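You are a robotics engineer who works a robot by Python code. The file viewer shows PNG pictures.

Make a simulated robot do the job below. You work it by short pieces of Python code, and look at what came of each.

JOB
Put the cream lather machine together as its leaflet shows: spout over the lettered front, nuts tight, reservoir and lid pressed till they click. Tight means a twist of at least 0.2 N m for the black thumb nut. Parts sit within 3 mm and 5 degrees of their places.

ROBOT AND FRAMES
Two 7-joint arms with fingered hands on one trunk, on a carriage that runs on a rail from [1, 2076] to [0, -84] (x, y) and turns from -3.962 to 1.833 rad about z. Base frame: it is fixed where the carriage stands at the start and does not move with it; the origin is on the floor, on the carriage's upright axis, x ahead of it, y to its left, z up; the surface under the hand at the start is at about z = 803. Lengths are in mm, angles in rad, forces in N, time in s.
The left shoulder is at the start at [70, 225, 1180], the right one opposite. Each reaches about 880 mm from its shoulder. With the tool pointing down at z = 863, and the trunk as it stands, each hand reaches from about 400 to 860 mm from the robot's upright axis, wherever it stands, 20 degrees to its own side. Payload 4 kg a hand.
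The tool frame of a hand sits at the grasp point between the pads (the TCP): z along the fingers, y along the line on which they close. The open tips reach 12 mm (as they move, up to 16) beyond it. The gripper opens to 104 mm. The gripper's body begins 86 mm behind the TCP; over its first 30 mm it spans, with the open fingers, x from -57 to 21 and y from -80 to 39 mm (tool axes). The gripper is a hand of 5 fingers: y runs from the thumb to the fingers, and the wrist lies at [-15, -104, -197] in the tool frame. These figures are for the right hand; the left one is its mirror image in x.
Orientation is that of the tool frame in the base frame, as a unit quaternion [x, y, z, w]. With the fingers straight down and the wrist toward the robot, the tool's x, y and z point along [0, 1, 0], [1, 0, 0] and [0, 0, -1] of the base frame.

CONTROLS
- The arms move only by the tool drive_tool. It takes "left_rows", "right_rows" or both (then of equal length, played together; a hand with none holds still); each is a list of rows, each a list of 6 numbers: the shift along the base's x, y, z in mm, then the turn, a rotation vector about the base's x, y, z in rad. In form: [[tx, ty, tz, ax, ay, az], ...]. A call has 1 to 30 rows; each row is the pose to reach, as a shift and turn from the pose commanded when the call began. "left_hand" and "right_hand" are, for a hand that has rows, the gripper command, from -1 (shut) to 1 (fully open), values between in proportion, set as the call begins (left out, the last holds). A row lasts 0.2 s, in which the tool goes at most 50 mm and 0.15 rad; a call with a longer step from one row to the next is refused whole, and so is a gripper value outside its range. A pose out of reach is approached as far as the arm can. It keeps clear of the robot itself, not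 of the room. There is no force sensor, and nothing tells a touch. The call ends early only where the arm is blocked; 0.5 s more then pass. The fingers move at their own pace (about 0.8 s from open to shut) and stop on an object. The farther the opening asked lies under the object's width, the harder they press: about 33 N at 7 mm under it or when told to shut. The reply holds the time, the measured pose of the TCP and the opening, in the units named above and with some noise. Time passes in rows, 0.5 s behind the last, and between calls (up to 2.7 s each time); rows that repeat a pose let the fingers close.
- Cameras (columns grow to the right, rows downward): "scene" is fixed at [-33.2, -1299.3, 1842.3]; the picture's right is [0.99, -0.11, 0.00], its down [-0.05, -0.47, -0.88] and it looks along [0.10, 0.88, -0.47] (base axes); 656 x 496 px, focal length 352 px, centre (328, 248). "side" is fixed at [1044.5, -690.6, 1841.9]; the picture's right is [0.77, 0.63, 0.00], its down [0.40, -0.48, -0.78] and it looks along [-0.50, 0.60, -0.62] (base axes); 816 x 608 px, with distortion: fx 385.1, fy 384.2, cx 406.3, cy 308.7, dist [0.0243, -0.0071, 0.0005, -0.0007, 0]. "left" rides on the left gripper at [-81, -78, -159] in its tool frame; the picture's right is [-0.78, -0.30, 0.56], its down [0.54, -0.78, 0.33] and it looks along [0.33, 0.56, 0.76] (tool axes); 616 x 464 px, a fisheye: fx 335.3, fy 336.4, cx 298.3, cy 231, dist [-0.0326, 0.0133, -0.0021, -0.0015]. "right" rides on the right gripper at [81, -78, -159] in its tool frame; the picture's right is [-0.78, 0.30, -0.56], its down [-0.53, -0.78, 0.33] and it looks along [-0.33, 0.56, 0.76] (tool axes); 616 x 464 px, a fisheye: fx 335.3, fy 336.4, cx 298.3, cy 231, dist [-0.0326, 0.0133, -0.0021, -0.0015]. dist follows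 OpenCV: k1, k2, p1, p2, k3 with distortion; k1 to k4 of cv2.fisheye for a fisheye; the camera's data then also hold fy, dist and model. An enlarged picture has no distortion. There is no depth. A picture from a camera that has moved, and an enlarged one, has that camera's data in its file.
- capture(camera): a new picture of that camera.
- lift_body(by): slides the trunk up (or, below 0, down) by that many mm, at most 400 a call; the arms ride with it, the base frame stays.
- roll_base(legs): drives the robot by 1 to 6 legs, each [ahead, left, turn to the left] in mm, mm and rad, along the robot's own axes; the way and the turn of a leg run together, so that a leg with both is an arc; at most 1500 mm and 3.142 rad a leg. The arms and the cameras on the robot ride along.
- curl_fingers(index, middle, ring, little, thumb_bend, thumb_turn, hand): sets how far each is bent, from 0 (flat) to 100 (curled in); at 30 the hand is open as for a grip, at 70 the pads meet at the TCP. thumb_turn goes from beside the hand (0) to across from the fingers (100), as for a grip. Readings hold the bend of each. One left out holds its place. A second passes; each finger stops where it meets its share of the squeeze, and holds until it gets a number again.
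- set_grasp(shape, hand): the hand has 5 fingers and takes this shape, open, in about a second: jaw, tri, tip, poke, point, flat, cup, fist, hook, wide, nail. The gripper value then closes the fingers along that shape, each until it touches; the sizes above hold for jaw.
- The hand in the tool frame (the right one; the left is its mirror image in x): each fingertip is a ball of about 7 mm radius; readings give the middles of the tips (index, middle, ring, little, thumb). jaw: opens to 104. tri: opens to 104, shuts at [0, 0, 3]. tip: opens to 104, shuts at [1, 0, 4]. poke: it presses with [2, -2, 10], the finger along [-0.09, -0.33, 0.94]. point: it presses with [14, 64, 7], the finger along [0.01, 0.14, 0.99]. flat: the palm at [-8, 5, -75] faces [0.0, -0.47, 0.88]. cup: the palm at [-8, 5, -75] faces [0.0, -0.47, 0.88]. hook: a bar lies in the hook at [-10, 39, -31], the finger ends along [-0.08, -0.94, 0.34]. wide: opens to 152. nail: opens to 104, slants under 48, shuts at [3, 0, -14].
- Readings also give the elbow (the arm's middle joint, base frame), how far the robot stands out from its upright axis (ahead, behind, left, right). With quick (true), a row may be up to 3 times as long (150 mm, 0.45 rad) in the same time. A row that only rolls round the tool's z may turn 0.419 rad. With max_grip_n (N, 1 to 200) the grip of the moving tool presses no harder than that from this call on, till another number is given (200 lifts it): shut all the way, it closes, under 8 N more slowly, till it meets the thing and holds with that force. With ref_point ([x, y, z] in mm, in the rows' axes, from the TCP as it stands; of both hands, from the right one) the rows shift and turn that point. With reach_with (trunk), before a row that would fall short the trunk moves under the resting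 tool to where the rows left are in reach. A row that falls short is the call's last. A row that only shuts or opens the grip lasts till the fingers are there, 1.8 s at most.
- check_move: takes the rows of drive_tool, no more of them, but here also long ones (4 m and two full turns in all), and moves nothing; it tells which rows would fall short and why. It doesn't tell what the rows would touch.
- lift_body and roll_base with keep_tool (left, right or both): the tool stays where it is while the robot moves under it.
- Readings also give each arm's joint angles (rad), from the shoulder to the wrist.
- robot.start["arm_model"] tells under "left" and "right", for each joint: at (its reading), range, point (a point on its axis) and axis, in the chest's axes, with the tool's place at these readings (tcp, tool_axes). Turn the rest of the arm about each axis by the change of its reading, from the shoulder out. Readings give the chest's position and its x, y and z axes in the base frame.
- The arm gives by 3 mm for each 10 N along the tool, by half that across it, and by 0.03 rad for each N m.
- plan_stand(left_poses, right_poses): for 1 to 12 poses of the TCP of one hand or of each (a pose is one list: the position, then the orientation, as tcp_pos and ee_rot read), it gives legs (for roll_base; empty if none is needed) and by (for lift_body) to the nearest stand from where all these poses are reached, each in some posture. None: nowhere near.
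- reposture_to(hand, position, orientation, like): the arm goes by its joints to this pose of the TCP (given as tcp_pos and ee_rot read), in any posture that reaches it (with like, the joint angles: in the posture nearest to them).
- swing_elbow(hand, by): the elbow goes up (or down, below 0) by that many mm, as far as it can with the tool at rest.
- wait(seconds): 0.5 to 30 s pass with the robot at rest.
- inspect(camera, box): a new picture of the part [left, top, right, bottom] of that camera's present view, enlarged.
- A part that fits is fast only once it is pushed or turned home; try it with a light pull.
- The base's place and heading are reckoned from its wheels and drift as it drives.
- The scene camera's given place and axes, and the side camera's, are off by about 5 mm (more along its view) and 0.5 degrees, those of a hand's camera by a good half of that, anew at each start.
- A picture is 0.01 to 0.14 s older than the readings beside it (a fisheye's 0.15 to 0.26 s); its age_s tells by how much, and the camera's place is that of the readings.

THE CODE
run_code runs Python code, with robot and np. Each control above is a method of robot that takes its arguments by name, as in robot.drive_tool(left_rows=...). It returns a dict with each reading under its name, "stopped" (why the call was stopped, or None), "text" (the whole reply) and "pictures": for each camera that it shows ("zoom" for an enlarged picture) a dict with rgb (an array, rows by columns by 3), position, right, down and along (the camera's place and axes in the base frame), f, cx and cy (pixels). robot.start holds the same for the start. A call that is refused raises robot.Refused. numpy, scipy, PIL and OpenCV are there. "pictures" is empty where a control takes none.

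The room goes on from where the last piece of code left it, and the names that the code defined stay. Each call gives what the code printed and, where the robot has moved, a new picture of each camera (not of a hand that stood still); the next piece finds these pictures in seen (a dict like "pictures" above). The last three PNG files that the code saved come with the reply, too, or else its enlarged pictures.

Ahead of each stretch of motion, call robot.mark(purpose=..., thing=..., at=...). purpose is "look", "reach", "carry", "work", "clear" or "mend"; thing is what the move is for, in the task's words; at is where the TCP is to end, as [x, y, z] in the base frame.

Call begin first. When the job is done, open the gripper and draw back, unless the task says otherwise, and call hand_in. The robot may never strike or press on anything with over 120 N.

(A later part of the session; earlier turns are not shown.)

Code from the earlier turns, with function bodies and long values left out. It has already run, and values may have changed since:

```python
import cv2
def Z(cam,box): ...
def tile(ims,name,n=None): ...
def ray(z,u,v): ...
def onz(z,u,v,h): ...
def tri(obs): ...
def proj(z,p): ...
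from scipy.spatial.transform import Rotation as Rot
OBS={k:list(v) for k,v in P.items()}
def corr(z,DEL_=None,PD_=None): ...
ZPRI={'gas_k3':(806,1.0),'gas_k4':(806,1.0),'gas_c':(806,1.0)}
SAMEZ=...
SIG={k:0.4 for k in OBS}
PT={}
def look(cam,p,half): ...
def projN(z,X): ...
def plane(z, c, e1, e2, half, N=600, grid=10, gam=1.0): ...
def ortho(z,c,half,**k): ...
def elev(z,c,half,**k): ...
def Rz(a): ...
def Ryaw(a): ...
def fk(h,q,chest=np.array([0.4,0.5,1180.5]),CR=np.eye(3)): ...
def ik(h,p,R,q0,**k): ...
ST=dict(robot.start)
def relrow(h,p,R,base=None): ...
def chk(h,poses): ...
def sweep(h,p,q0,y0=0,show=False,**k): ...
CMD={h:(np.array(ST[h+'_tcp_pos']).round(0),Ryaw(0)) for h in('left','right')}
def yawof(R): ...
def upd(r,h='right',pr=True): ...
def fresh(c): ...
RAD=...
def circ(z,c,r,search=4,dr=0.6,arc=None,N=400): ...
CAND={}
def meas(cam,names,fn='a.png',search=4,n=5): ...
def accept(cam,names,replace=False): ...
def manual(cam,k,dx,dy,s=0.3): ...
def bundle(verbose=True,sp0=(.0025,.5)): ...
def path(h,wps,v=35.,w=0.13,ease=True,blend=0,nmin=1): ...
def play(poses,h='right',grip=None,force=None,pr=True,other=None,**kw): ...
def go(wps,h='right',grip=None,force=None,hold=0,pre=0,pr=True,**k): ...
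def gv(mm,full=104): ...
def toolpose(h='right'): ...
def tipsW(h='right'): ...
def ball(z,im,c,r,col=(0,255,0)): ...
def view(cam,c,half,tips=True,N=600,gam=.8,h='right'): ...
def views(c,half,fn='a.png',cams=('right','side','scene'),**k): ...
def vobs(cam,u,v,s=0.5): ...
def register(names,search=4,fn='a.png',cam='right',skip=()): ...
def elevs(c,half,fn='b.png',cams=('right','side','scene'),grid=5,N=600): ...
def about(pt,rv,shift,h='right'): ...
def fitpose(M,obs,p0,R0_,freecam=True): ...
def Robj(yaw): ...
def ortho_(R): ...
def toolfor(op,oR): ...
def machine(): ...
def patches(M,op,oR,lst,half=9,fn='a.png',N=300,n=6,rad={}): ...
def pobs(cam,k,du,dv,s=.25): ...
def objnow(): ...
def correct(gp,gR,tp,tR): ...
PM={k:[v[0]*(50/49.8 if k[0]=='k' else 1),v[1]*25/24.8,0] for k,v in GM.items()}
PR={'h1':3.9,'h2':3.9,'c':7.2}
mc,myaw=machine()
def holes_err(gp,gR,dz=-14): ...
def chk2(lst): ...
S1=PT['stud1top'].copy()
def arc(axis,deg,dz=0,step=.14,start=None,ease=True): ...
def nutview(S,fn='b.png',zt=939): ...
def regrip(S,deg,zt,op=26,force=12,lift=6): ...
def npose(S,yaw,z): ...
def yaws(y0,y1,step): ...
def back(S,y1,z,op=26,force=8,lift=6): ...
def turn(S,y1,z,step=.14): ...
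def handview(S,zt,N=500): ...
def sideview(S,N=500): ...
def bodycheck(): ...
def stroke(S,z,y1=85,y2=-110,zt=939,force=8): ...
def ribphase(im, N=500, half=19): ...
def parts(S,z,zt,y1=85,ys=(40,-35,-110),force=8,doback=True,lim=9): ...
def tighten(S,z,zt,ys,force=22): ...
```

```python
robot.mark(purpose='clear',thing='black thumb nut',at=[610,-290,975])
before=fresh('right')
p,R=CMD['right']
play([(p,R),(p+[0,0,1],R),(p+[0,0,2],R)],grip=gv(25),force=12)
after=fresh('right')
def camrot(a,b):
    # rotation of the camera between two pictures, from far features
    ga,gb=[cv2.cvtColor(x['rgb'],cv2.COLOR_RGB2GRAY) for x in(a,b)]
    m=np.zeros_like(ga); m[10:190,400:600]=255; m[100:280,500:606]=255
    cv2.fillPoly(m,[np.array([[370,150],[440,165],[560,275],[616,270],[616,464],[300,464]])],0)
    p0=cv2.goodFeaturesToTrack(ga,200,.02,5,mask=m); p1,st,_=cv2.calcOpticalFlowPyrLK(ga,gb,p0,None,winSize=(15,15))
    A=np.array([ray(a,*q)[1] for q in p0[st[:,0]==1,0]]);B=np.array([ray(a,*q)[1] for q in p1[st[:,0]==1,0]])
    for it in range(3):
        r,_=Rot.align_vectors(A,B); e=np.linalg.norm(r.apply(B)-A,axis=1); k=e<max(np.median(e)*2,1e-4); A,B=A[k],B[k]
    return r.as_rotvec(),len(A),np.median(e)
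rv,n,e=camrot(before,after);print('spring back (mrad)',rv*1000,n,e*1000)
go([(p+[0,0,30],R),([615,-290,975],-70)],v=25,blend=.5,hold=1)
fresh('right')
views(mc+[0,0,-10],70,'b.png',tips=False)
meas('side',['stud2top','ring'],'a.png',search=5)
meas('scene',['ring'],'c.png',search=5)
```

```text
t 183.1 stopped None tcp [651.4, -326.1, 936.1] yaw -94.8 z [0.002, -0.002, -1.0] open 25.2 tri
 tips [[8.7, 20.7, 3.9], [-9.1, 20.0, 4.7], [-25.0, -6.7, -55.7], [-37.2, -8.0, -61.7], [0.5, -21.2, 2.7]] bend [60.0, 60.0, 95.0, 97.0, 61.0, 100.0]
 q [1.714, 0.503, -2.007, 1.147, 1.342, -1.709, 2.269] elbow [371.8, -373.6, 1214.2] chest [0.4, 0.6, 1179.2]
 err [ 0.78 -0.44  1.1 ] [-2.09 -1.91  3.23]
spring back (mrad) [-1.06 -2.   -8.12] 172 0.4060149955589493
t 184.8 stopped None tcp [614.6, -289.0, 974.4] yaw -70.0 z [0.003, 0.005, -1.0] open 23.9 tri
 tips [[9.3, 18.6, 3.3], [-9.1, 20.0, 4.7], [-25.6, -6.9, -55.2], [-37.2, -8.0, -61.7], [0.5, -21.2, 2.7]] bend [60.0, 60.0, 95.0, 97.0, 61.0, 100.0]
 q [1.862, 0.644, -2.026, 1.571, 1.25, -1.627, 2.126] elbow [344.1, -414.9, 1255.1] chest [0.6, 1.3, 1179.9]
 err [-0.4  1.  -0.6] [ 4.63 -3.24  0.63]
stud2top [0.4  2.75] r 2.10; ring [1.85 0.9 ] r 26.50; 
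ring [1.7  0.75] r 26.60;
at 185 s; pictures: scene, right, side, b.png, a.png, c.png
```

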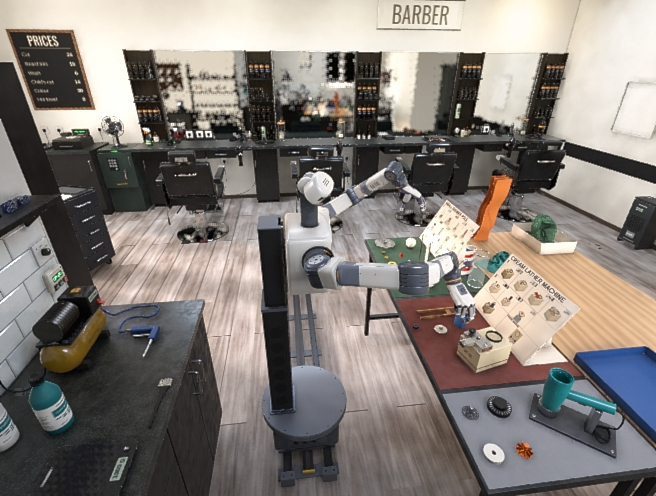

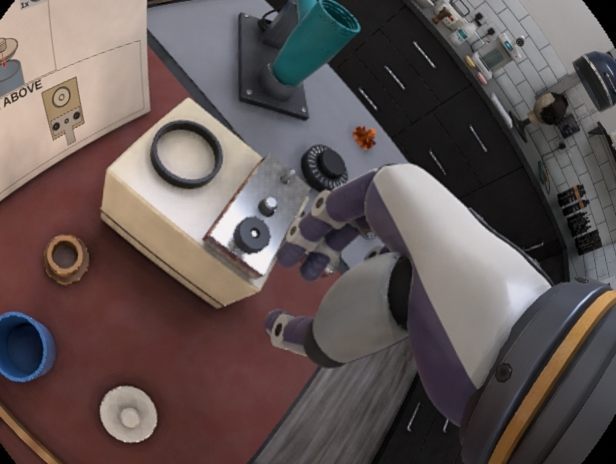

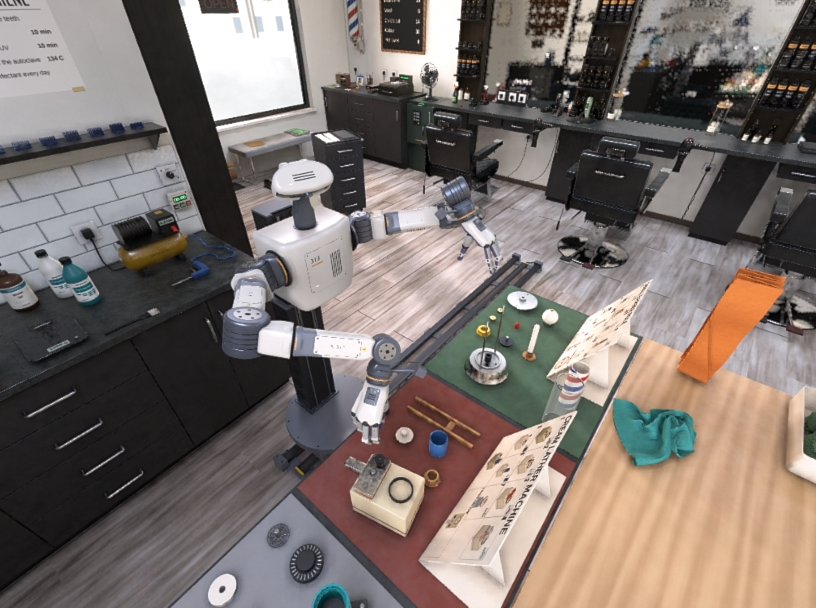

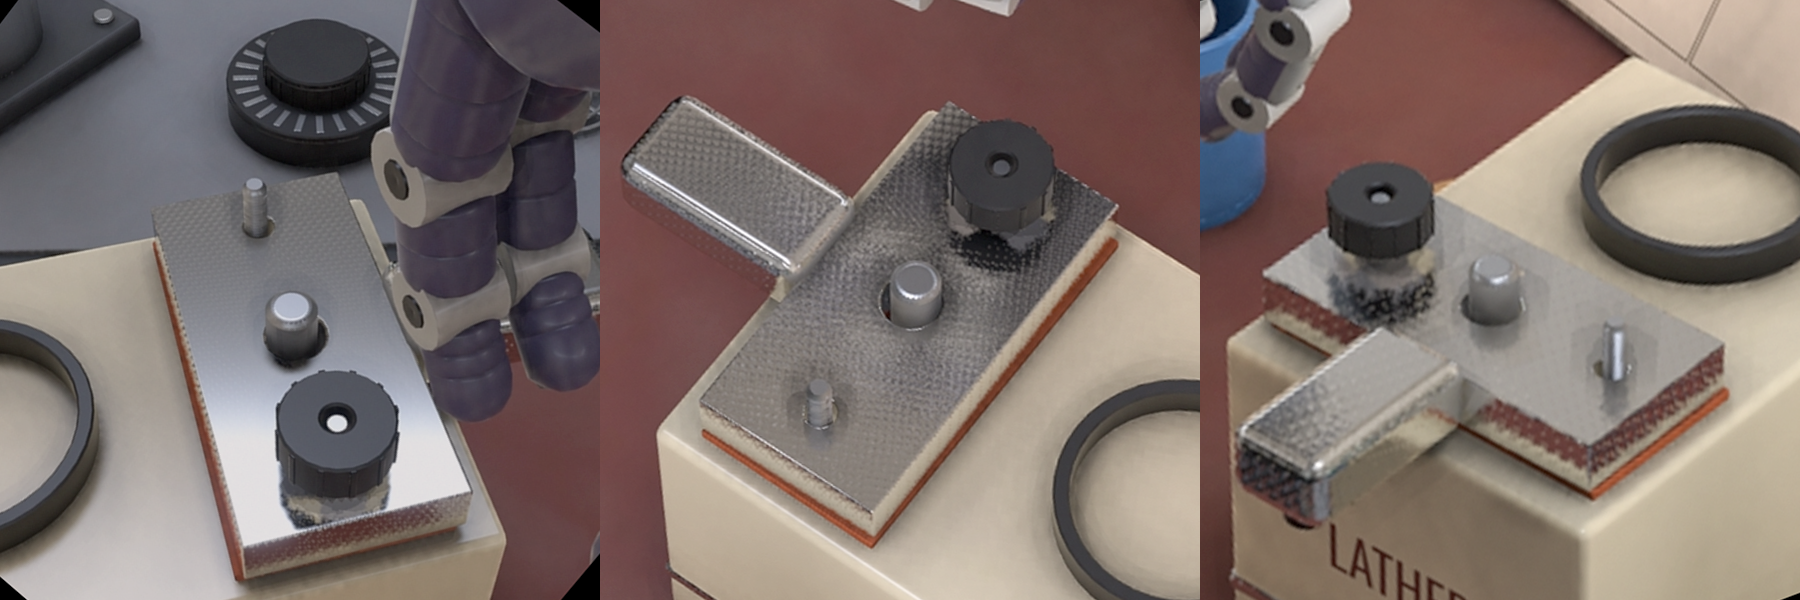

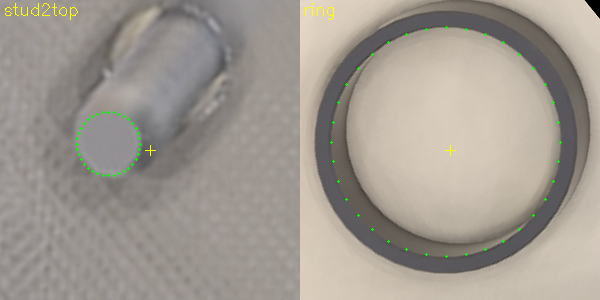

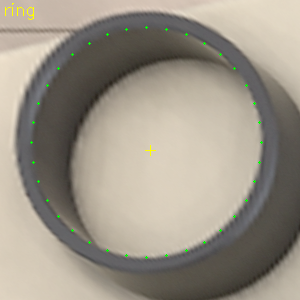

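```python
def renew(names,tag):
    for k in names:
        if k in OBS: OBS[k+tag]=OBS.pop(k); PT[k+tag]=PT[k].copy()
        for g in SAMEZ:
            if k in g: g[g.index(k)]=k+tag
        SIG[k+tag]=SIG.get(k,.4)
        ZPRI[k]=(PT[k][2],0.25)
renew(['stud1top','stud2top','ring'],'_0')
accept('side',['stud2top','ring']);accept('scene',['ring'])
PT['stud2top']=PT['stud2top']+[.5,2.5,0];PT['ring']=PT['ring']+[1.75,.8,0];PT['stud1top']=PT['stud1top']+[2.2,2.9,0]
PT['shaft']=np.array([660.5,-358,931.7]);RAD['shaft']=4.0
meas('right',['stud1top','stud2top','ring','holder','cuptop','shaft'],'a.png',search=4,n=6)
meas('side',['stud1top','shaft'],'b.png',search=3)
mc2=(PT['stud1top']+PT['stud2top'])/2
op,oR=np.array([mc2[0],mc2[1],920.5]),Robj(13.1)
patches(PM,op,oR,[('right',k) for k in('k1','k2','k3','k4')]+[('side',k) for k in('k1','k2','k3','k4')]+[('scene',k) for k in('k2','k3','k4')],half=10,N=400,n=4,rad=PR,fn='c.png')
```

```text
stud1top [-0.05  3.35] r 2.00; stud2top [1.2 4.2] r 2.00; ring [0.85 4.35] r 27.10; holder [-0.5  4.3] r 11.90; cuptop [0.   3.65] r 23.50; shaft [0.9  4.15] r 4.00; 
stud1top [-0.15 -0.05] r 2.00; shaft [-0.15  0.85] r 4.60; 
px/mm 20.0
at 185 s; pictures: a.png, b.png, c.png
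```

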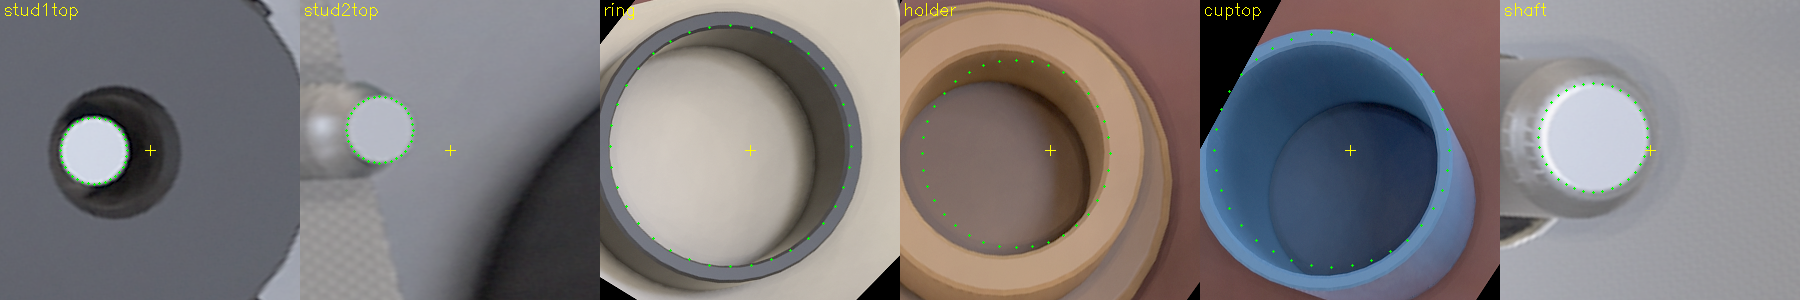

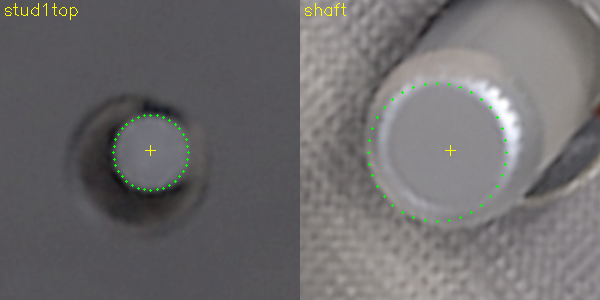

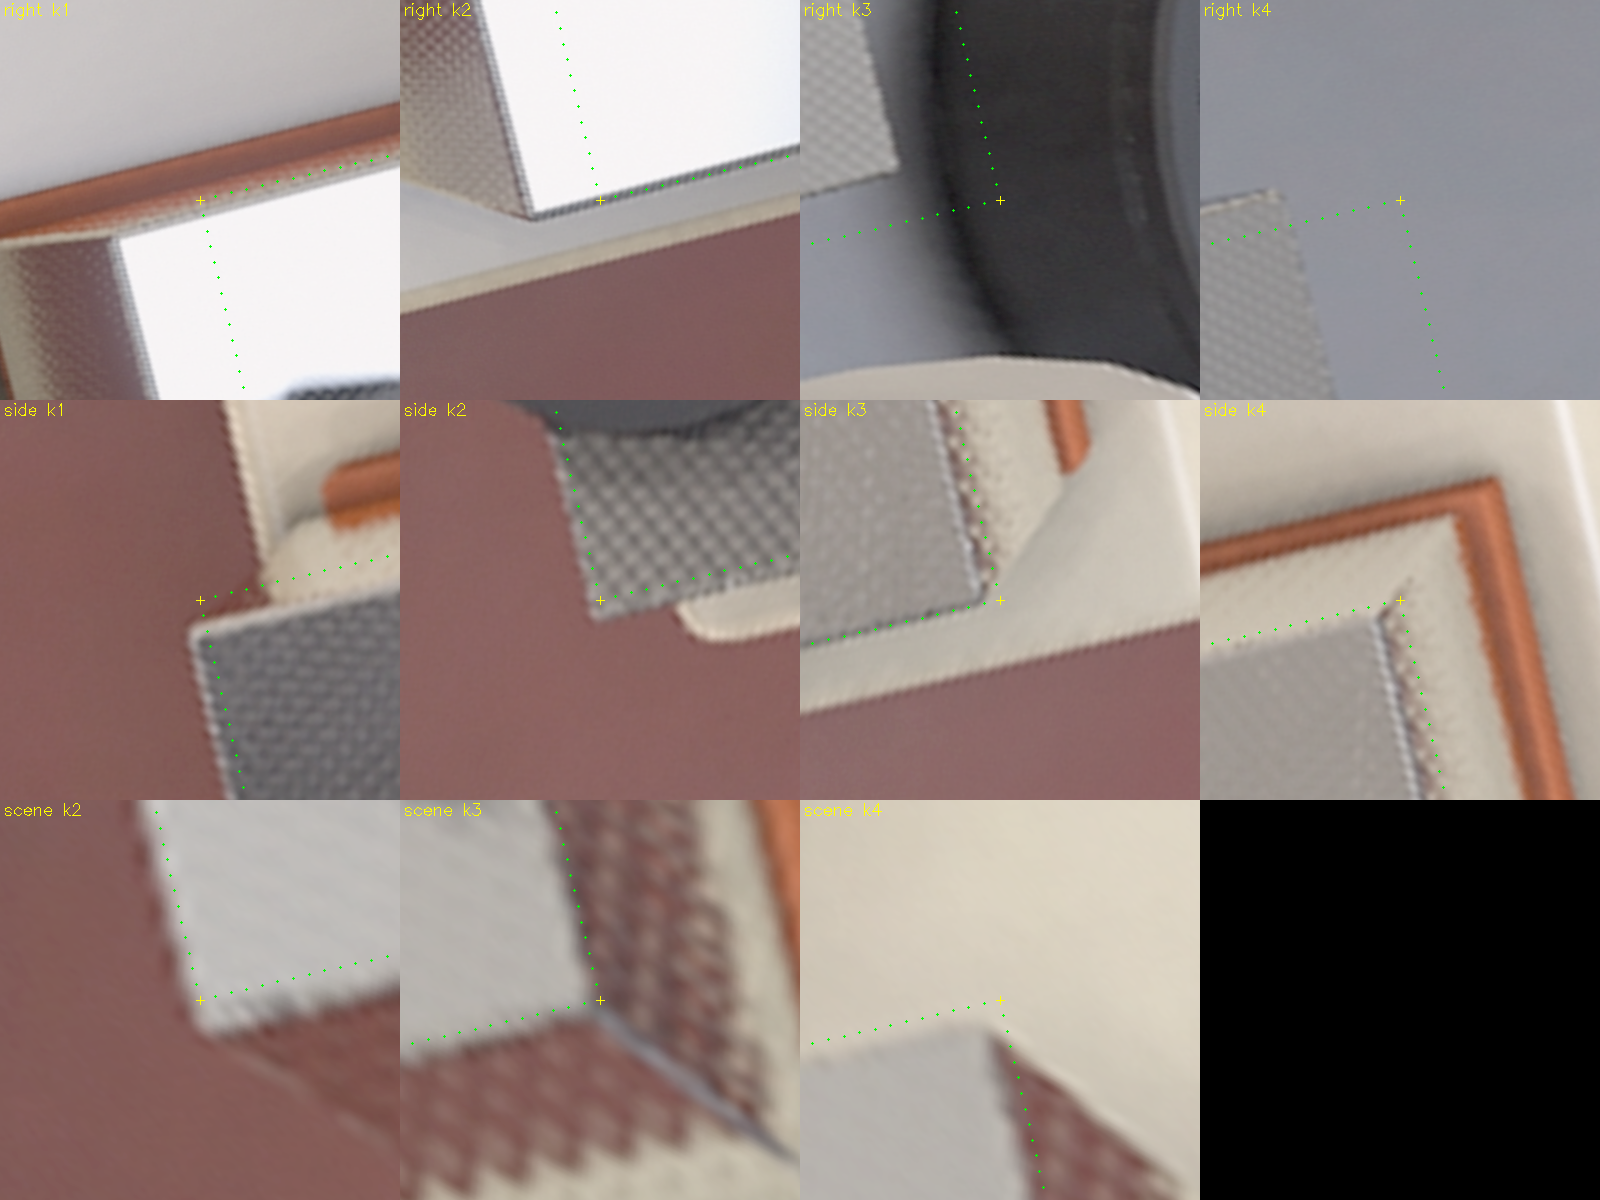

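```python
for k in('stud1top','stud2top','ring'):
    o=CAND[('side',k)]; PT[k]=onz(corr(o[0]),o[1],o[2],PT[k][2]); print(k,PT[k])
S1=PT['stud1top'].copy();S2=PT['stud2top'].copy();mc,myaw=machine();print(myaw)
NA=PT['nutA'].copy()
robot.mark(purpose='reach',thing='second black thumb nut',at=[NA[0],NA[1],817])
tp=NA-Ryaw(10)@[0,1.2,0]
go([([540,-195,935],-25),([tp[0],tp[1],880],5),([tp[0],tp[1],838],10)],grip=gv(38),v=32,w=.13,blend=.8,hold=1)
fresh('right')
views(NA+[0,0,8],40,'a.png')
print(tp,tipsW()[[0,1,4]])
```

```text
stud1top [ 652.3  -323.98  934.71]
stud2top [ 668.69 -393.83  934.68]
ring [ 736.4  -341.17  913.15]
13.203234523102562
t 187.8 stopped None tcp [501.3, -142.6, 838.2] yaw 10.0 z [-0.003, -0.003, -1.0] open 35.9 tri
 tips [[7.8, 26.2, 4.4], [-9.1, 26.7, 4.4], [-25.6, -6.9, -55.2], [-37.2, -8.0, -61.7], [-0.2, -26.9, 2.9]] bend [55.0, 55.0, 95.0, 97.0, 57.0, 100.0]
 q [1.674, 0.747, -2.182, 2.093, 0.599, -0.962, 1.616] elbow [327.3, -446.6, 1192.3] chest [0.2, -0.3, 1179.1]
 err [-0.22 -0.69  0.2 ] [-3.06  2.57 -0.38]
[ 501.52 -141.91  819.03] [[ 525.74 -130.39  833.7 ]
 [ 529.16 -146.95  833.74]
 [ 474.83 -147.47  835.38]]
at 188 s; pictures: scene, right, side, a.png
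```

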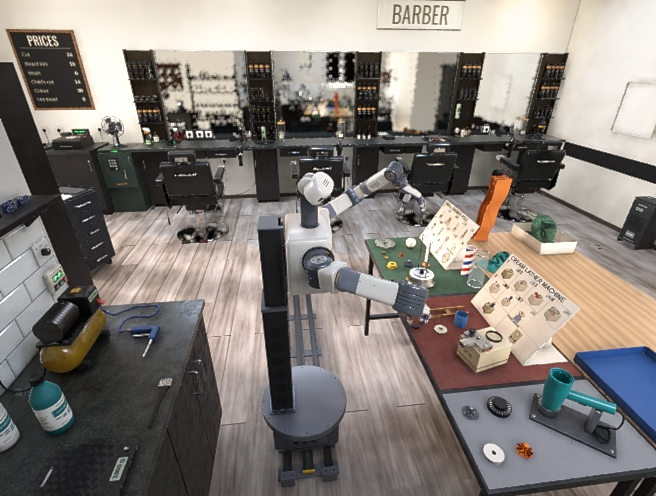

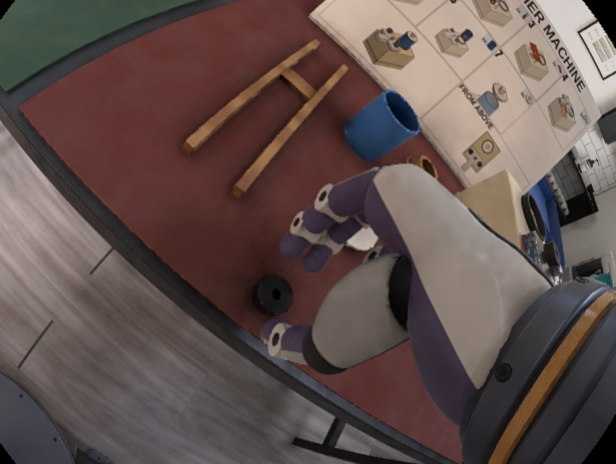

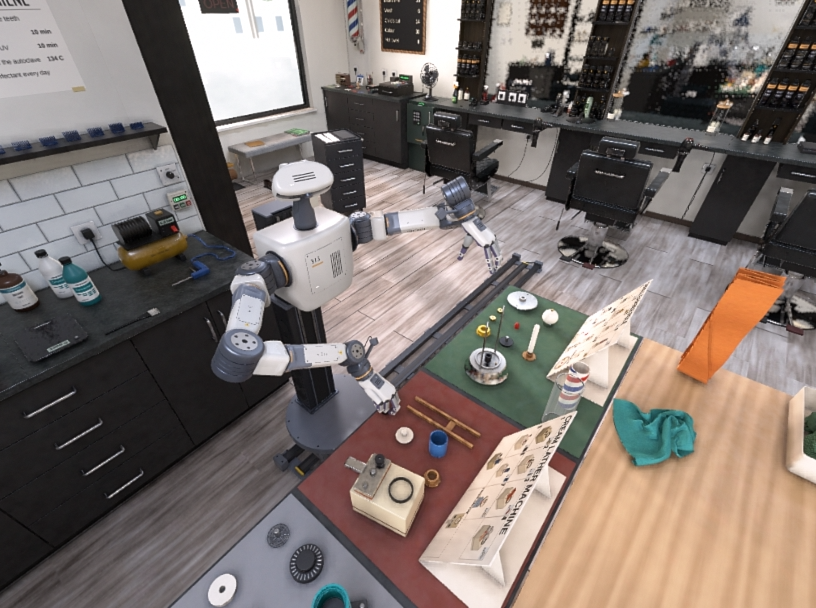

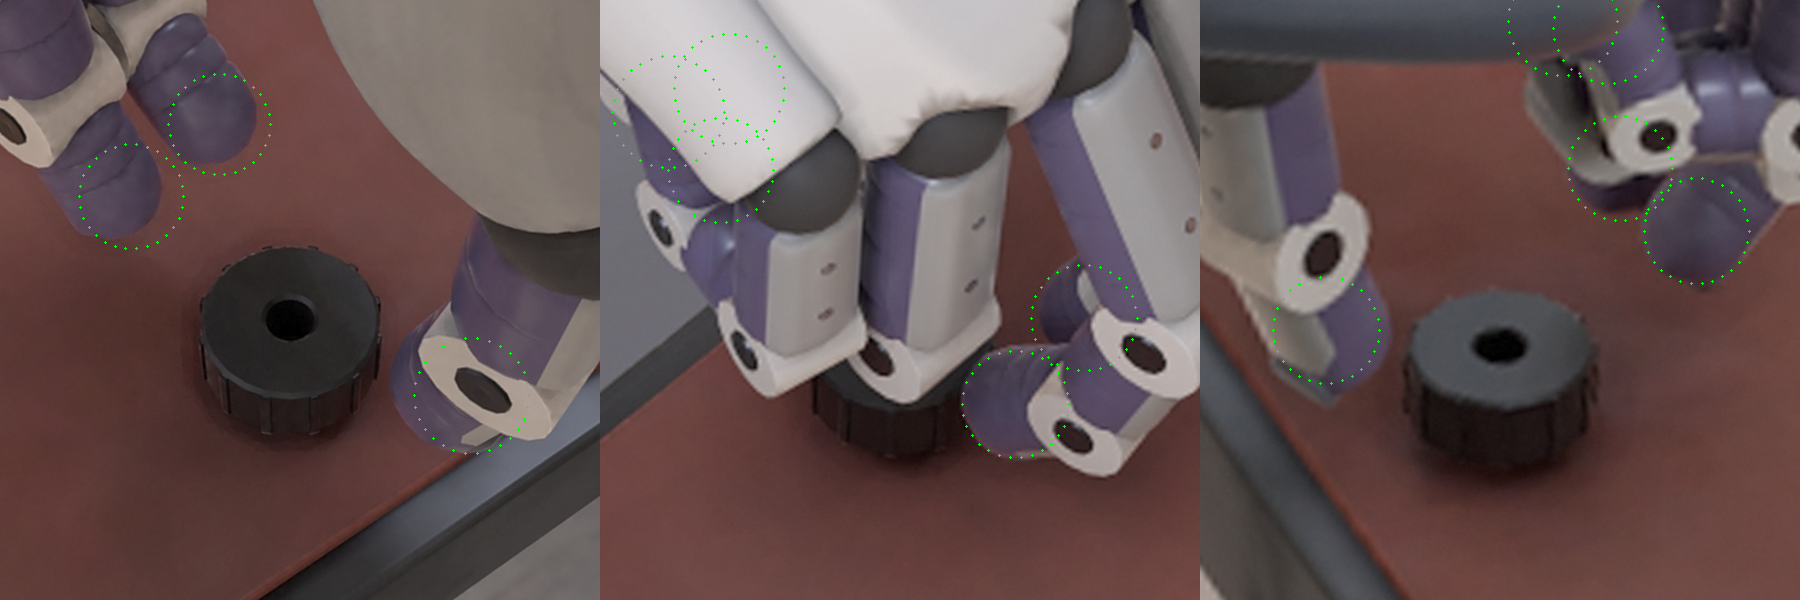

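```python
go([([tp[0]+.2,tp[1]+.2,817.8],10)],v=9,pr=False)
play([CMD['right']],grip=-1,force=12)
print(ST['right_opening'])
if 12<ST['right_opening']<21:
    robot.mark(purpose='carry',thing='second black thumb nut',at=[S2[0],S2[1],938])
    p,R=CMD['right']; tp=S2-Ryaw(15)@[-.6,1.4,0]
    go([(p+[0,0,40],R),([555,-235,955],12),([tp[0]-10,tp[1]+12,976],15),([tp[0],tp[1],956],15)],v=32,blend=.7,hold=1)
fresh('right')
views(S2+[0,0,10],32,'a.png',tips=False)
elevs(S2+[0,0,5],25,cams=('right','scene','side'))
```

```text
t 190.3 stopped None tcp [502.9, -141.3, 819.0] yaw 10.0 z [-0.003, -0.003, -1.0] open 15.7 tri
 tips [[8.9, 16.4, 4.0], [-8.6, 15.9, 4.4], [-25.6, -7.5, -59.7], [-35.7, -7.7, -65.8], [-0.5, -17.0, 3.1]] bend [63.0, 64.0, 98.0, 99.0, 64.0, 100.0]
 q [1.618, 0.737, -2.18, 2.065, 0.545, -0.955, 1.639] elbow [332.3, -439.9, 1181.1] chest [0.2, -0.2, 1179.0]
 err [1.18 0.41 1.2 ] [-3.06  2.57 -0.38]
15.7
t 193.8 stopped None tcp [668.1, -392.2, 955.2] yaw 15.0 z [0.0, 0.0, -1.0] open 15.7 tri
 tips [[8.9, 16.4, 4.0], [-8.6, 14.3, 3.9], [-24.9, -4.7, -66.6], [-37.3, -5.0, -71.4], [-0.6, -16.3, 3.0]] bend [63.0, 64.0, 100.0, 100.0, 64.0, 100.0]
 q [1.85, 0.991, -2.089, 1.335, 1.775, -0.689, 0.024] elbow [266.7, -500.0, 1221.0] chest [0.2, 0.3, 1177.1]
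 err [ 0.92  1.41 -0.8 ] [ 0.    0.   -0.81]
right right dir [-0.51 -0.86] px/mm 12.0
scene right dir [ 0.79 -0.61] px/mm 12.0
side right dir [0.62 0.78] px/mm 12.0
at 194 s; pictures: scene, right, side, a.png, b.png
```

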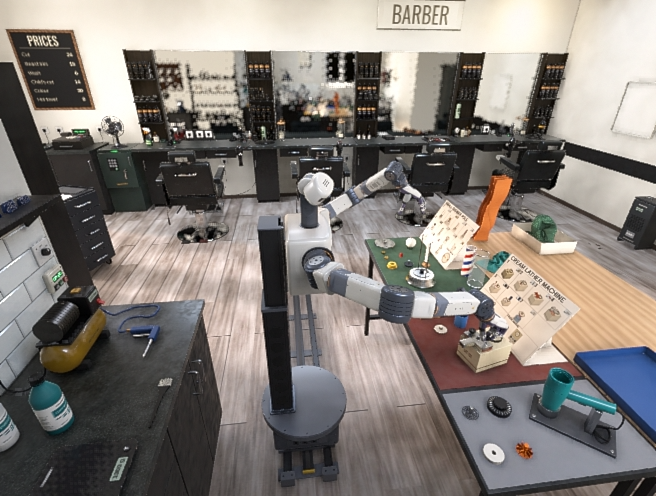

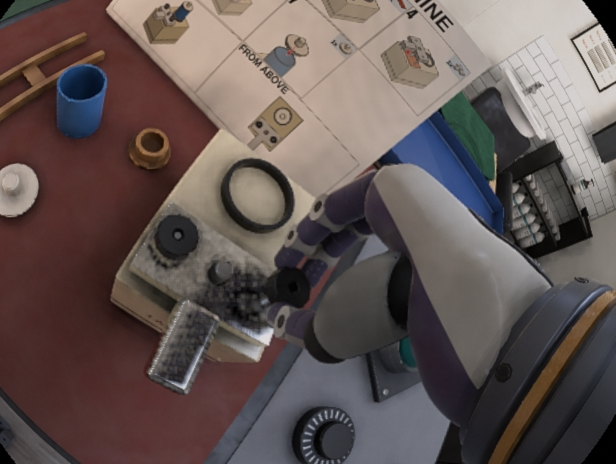

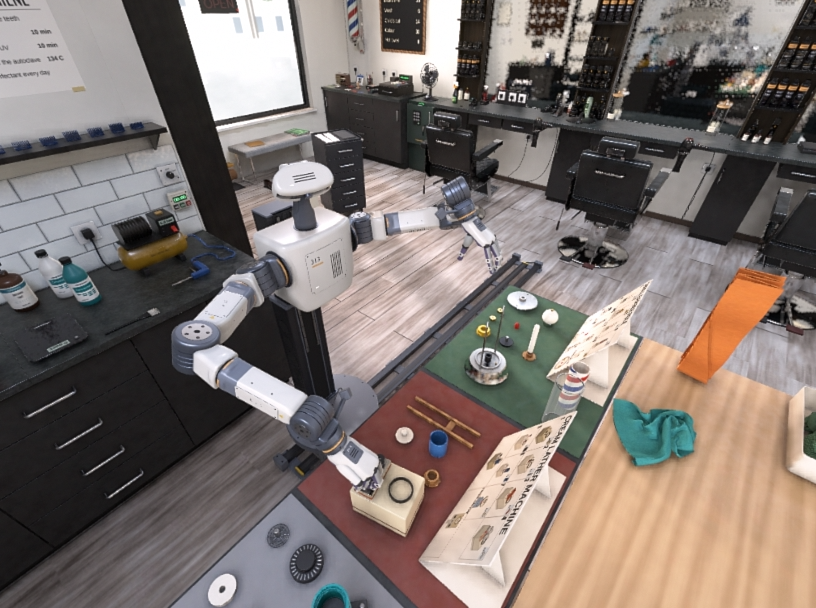

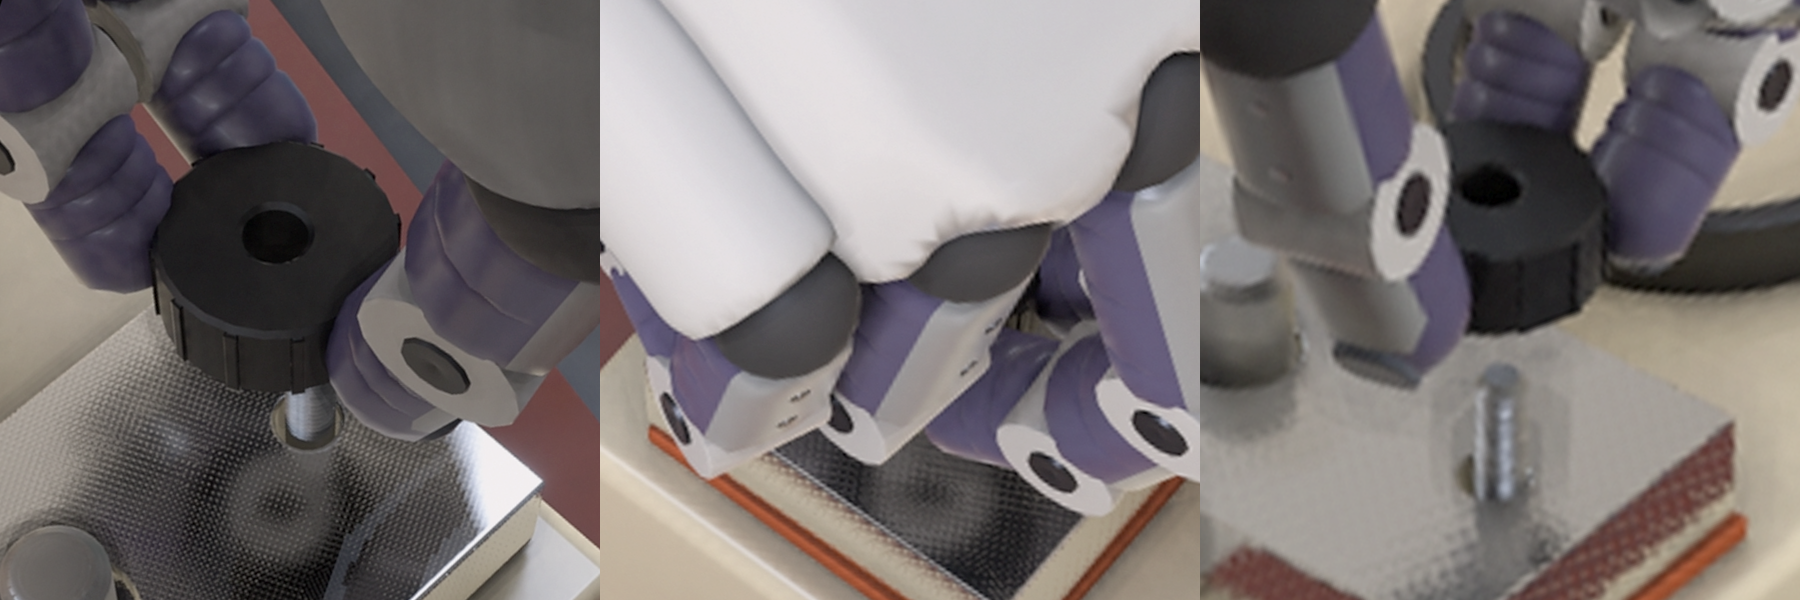

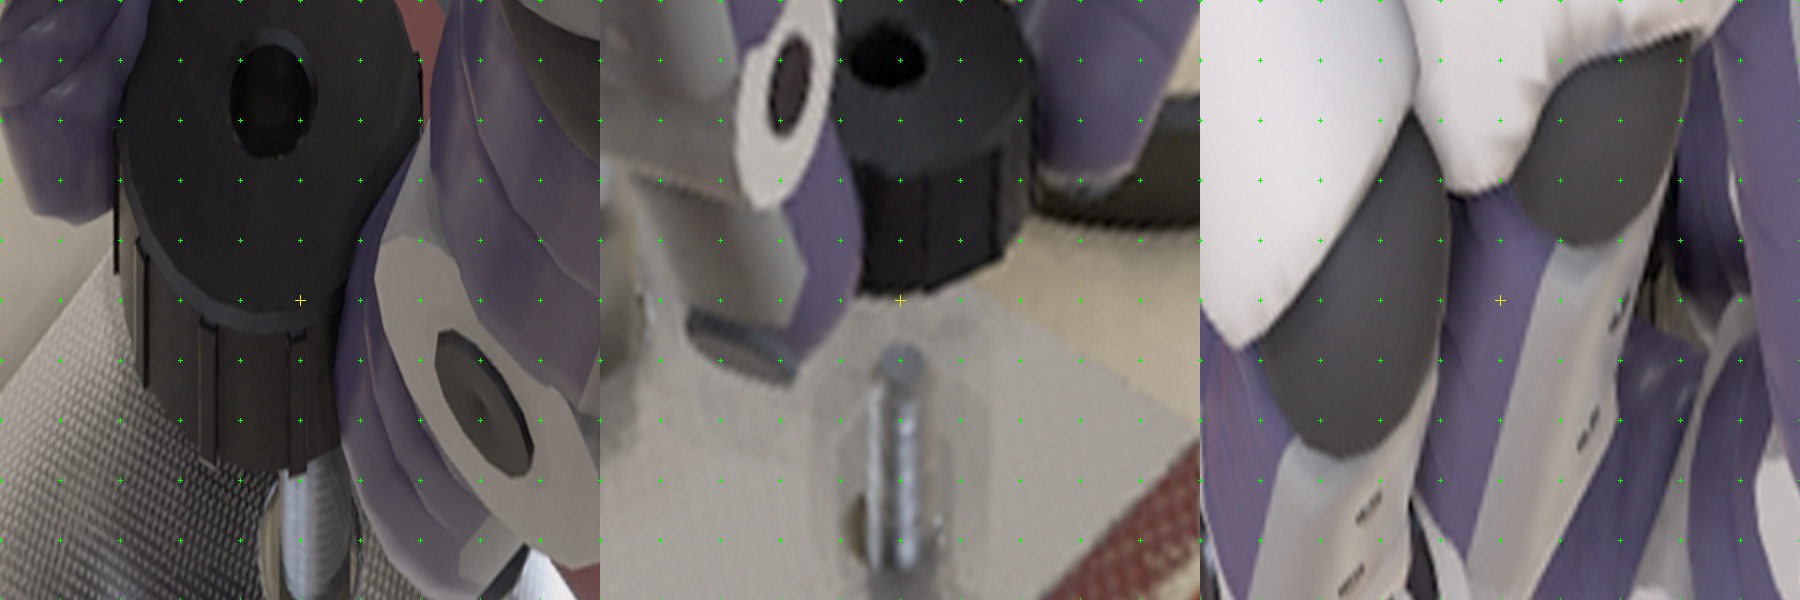

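```python
p,R=CMD['right']
play([(p+[-1.3,-3.3,-2],R),(p+[-1.3,-3.3,-4],R),(p+[-1.3,-3.3,-4],R)])
fresh('right')
elevs(S2+[0,0,5],25,cams=('right','scene'))
```

```text
t 194.4 stopped None tcp [666.5, -396.3, 952.9] yaw 15.0 z [0.003, 0.0, -1.0] open 15.7 tri
 tips [[8.9, 16.4, 4.0], [-8.6, 14.3, 3.9], [-24.9, -4.7, -66.6], [-37.3, -5.0, -71.4], [-0.6, -16.3, 3.0]] bend [63.0, 64.0, 100.0, 100.0, 64.0, 100.0]
 q [1.841, 1.0, -2.086, 1.333, 1.775, -0.684, 0.014] elbow [263.6, -501.3, 1221.3] chest [0.1, 0.1, 1177.1]
 err [0.62 0.61 0.9 ] [ 0.37 -2.8  -0.81]
right right dir [-0.49 -0.87] px/mm 12.0
scene right dir [ 0.79 -0.61] px/mm 12.0
at 194 s; pictures: scene, right, side, b.png
```

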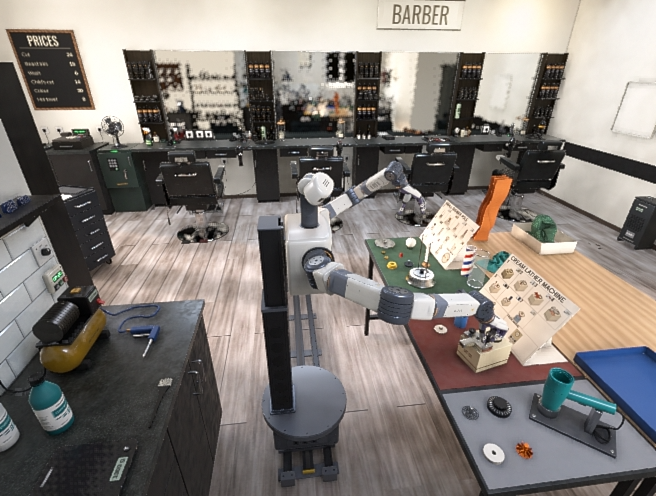

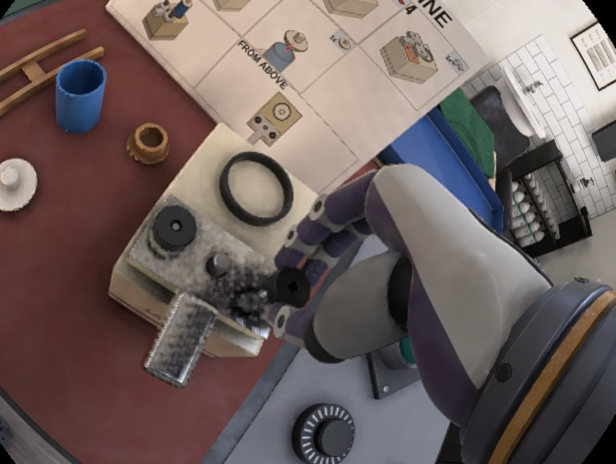

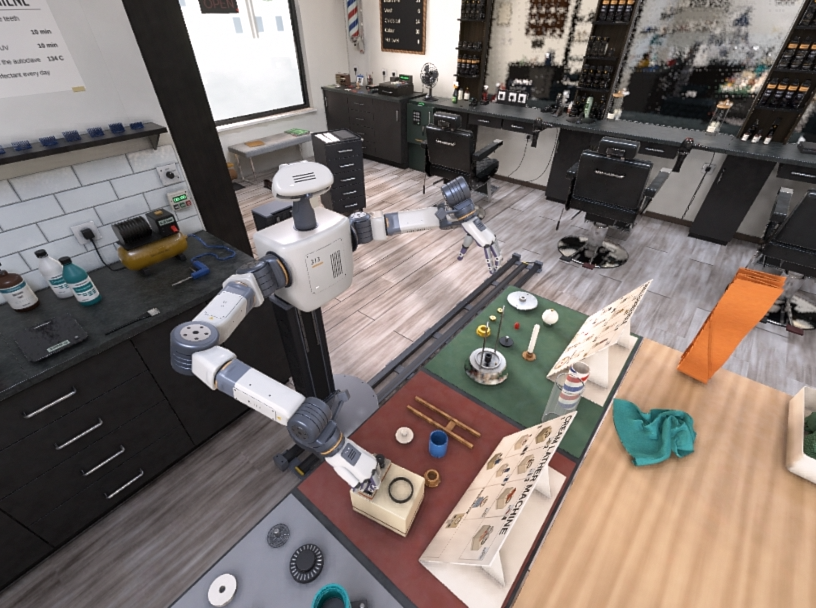

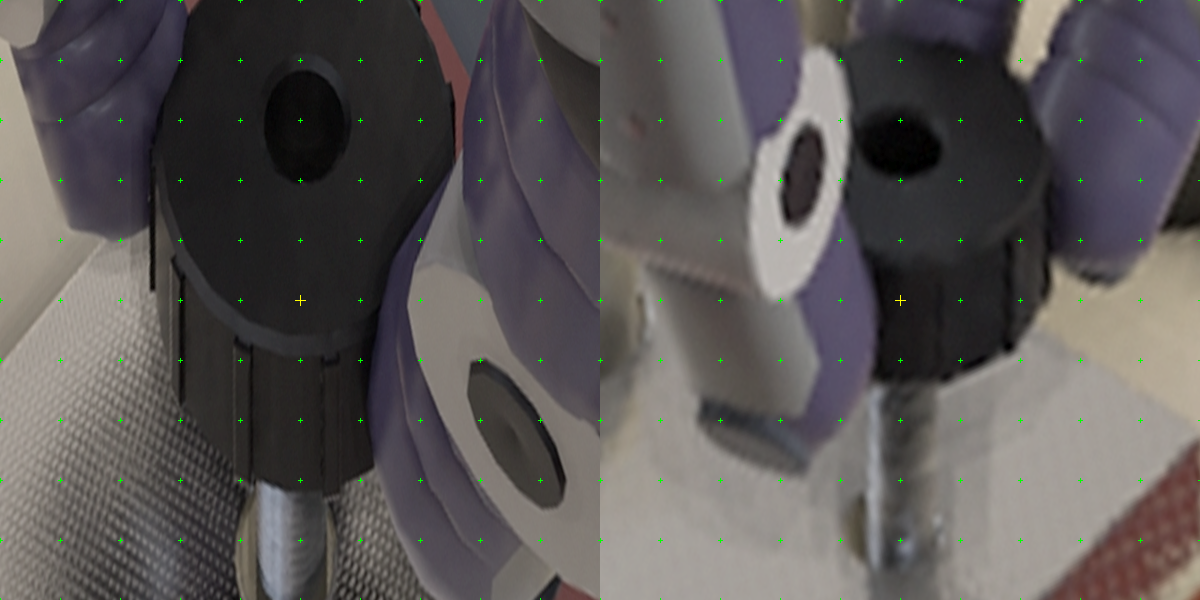

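```python
p,R=CMD['right']
play([(p+[.7,.9,-d],R) for d in(.7,2.5,5,8,11,13.5,15,15)])
fresh('right')
elevs(S2+[0,0,0],25,cams=('right','scene'))
```

```text
t 196.1 stopped None tcp [666.9, -395.4, 939.9] yaw 15.0 z [0.003, 0.0, -1.0] open 15.1 tri
 tips [[8.9, 16.4, 4.0], [-8.9, 15.2, 3.9], [-24.9, -4.7, -66.6], [-37.3, -5.0, -71.4], [-1.2, -16.5, 3.3]] bend [63.0, 64.0, 100.0, 100.0, 64.0, 100.0]
 q [1.812, 0.998, -2.082, 1.33, 1.766, -0.656, 0.016] elbow [264.9, -502.1, 1215.1] chest [0.4, 0.6, 1177.2]
 err [0.32 0.61 2.9 ] [ 0.37 -2.8  -0.81]
right right dir [-0.5  -0.87] px/mm 12.0
scene right dir [ 0.79 -0.61] px/mm 12.0
at 196 s; pictures: scene, right, side, b.png
```

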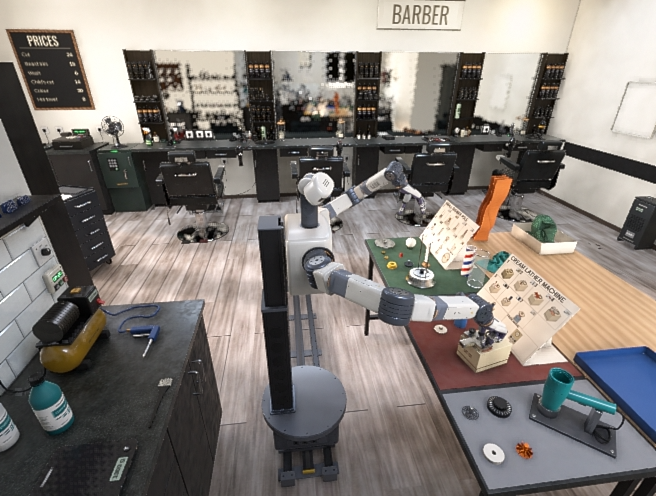

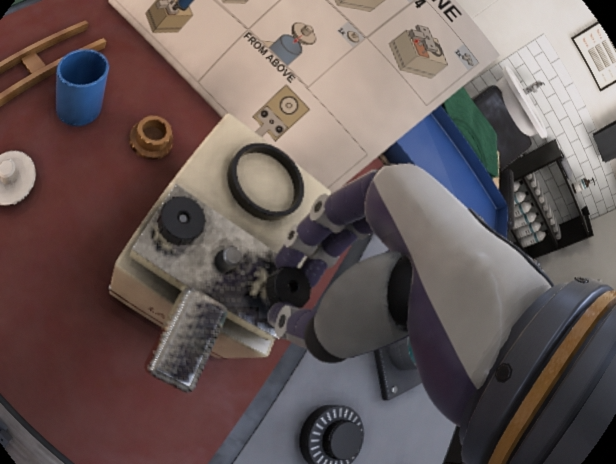

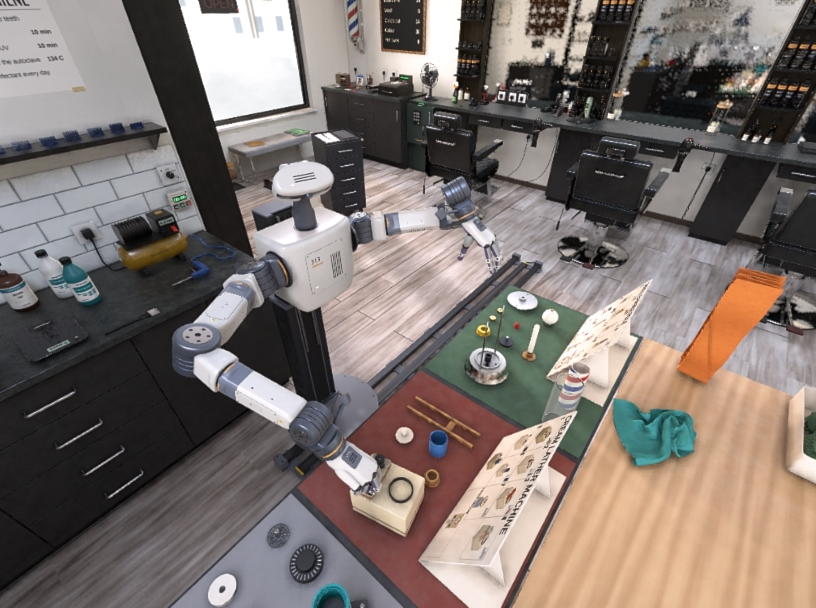

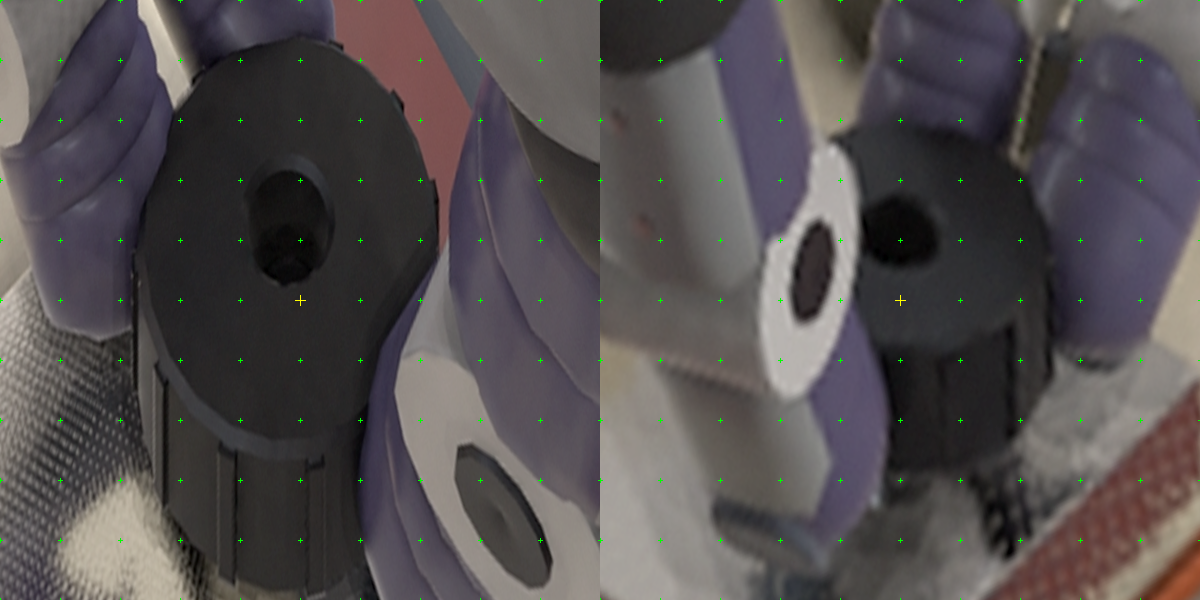

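```python
chk2([([S2[0],S2[1],937],-50),([S2[0],S2[1],937],-115),([S2[0],S2[1],945],-20),([S2[0],S2[1],940],72)])
def back(S,y1,z,op=26,force=8,lift=9):
    p,R=CMD['right']; y0=yawof(R); st=(np.array([p[0],p[1],z+1.2]),R)
    ys=yaws(y0,y1,.142); n=len(ys)
    ps=[npose(S,y,z+lift*min(1,(i+1)/2,(n-1-i)/3)) for i,y in enumerate(ys)]
    r=play([st,st]+ps,grip=gv(op),pr=False); assert not r.get('stopped')
    play([CMD['right']],grip=-1,force=force,pr=False)
robot.mark(purpose='work',thing='second black thumb nut',at=[S2[0],S2[1],934])
a=handview(S2,940.5); p0=ribphase(a)
ps=arc(S2,-130,dz=0); play(ps+[ps[-1]])
b=handview(S2,940); print('lag',(p0-ribphase(b)+5)%30-5); bodycheck()
ims=[a,b,sideview(S2,600)[50:550,50:550]]
def stroke(S,z,y1=72,y2=-115,zt=939,force=11):
    back(S,y1,z+.3,force=force); a=handview(S,zt); pa=ribphase(a)
    turn(S,y2,z-.8); b=handview(S,zt); pb=ribphase(b); c=sideview(S,600)[50:550,50:550]
    lag=(pa-pb+5)%30-5; print('lag %.1f'%lag)
    return [a,b,c],bodycheck(),lag
i,d,lag=stroke(S2,937.3,zt=940); tile(ims+i,'a.png',3)
```

```text
every row is in reach
t 200.1 stopped None tcp [667.6, -392.1, 937.9] yaw -115.4 z [-0.003, -0.005, -1.0] open 15.1 tri
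 tips [[8.9, 16.4, 4.0], [-8.4, 14.3, 4.3], [-24.9, -4.7, -66.6], [-37.3, -5.0, -71.4], [0.1, -16.0, 3.4]] bend [63.0, 65.0, 100.0, 100.0, 64.0, 100.0]
 q [1.648, 0.403, -2.042, 0.688, 1.457, -1.768, 2.244] elbow [388.0, -342.8, 1194.6] chest [0.2, -0.1, 1181.1]
 err [-0.77 -1.29  0.9 ] [-5.43  3.25 -7.52]
lag 1.0045879528111188
ring shift (side) [0. 0.]
t 212.1 turned to -115.1 err [-1.17 -2.43  0.3 ] open 12.4 [8.3, 14.5, 5.2] [-8.2, 13.7, 3.5] [-0.6, -15.5, 2.5] q [1.642, 0.407, -2.023, 0.686, 1.436, -1.768, 2.238]
lag 2.2
ring shift (side) [0. 0.]
at 212 s; pictures: scene, right, side, a.png
```

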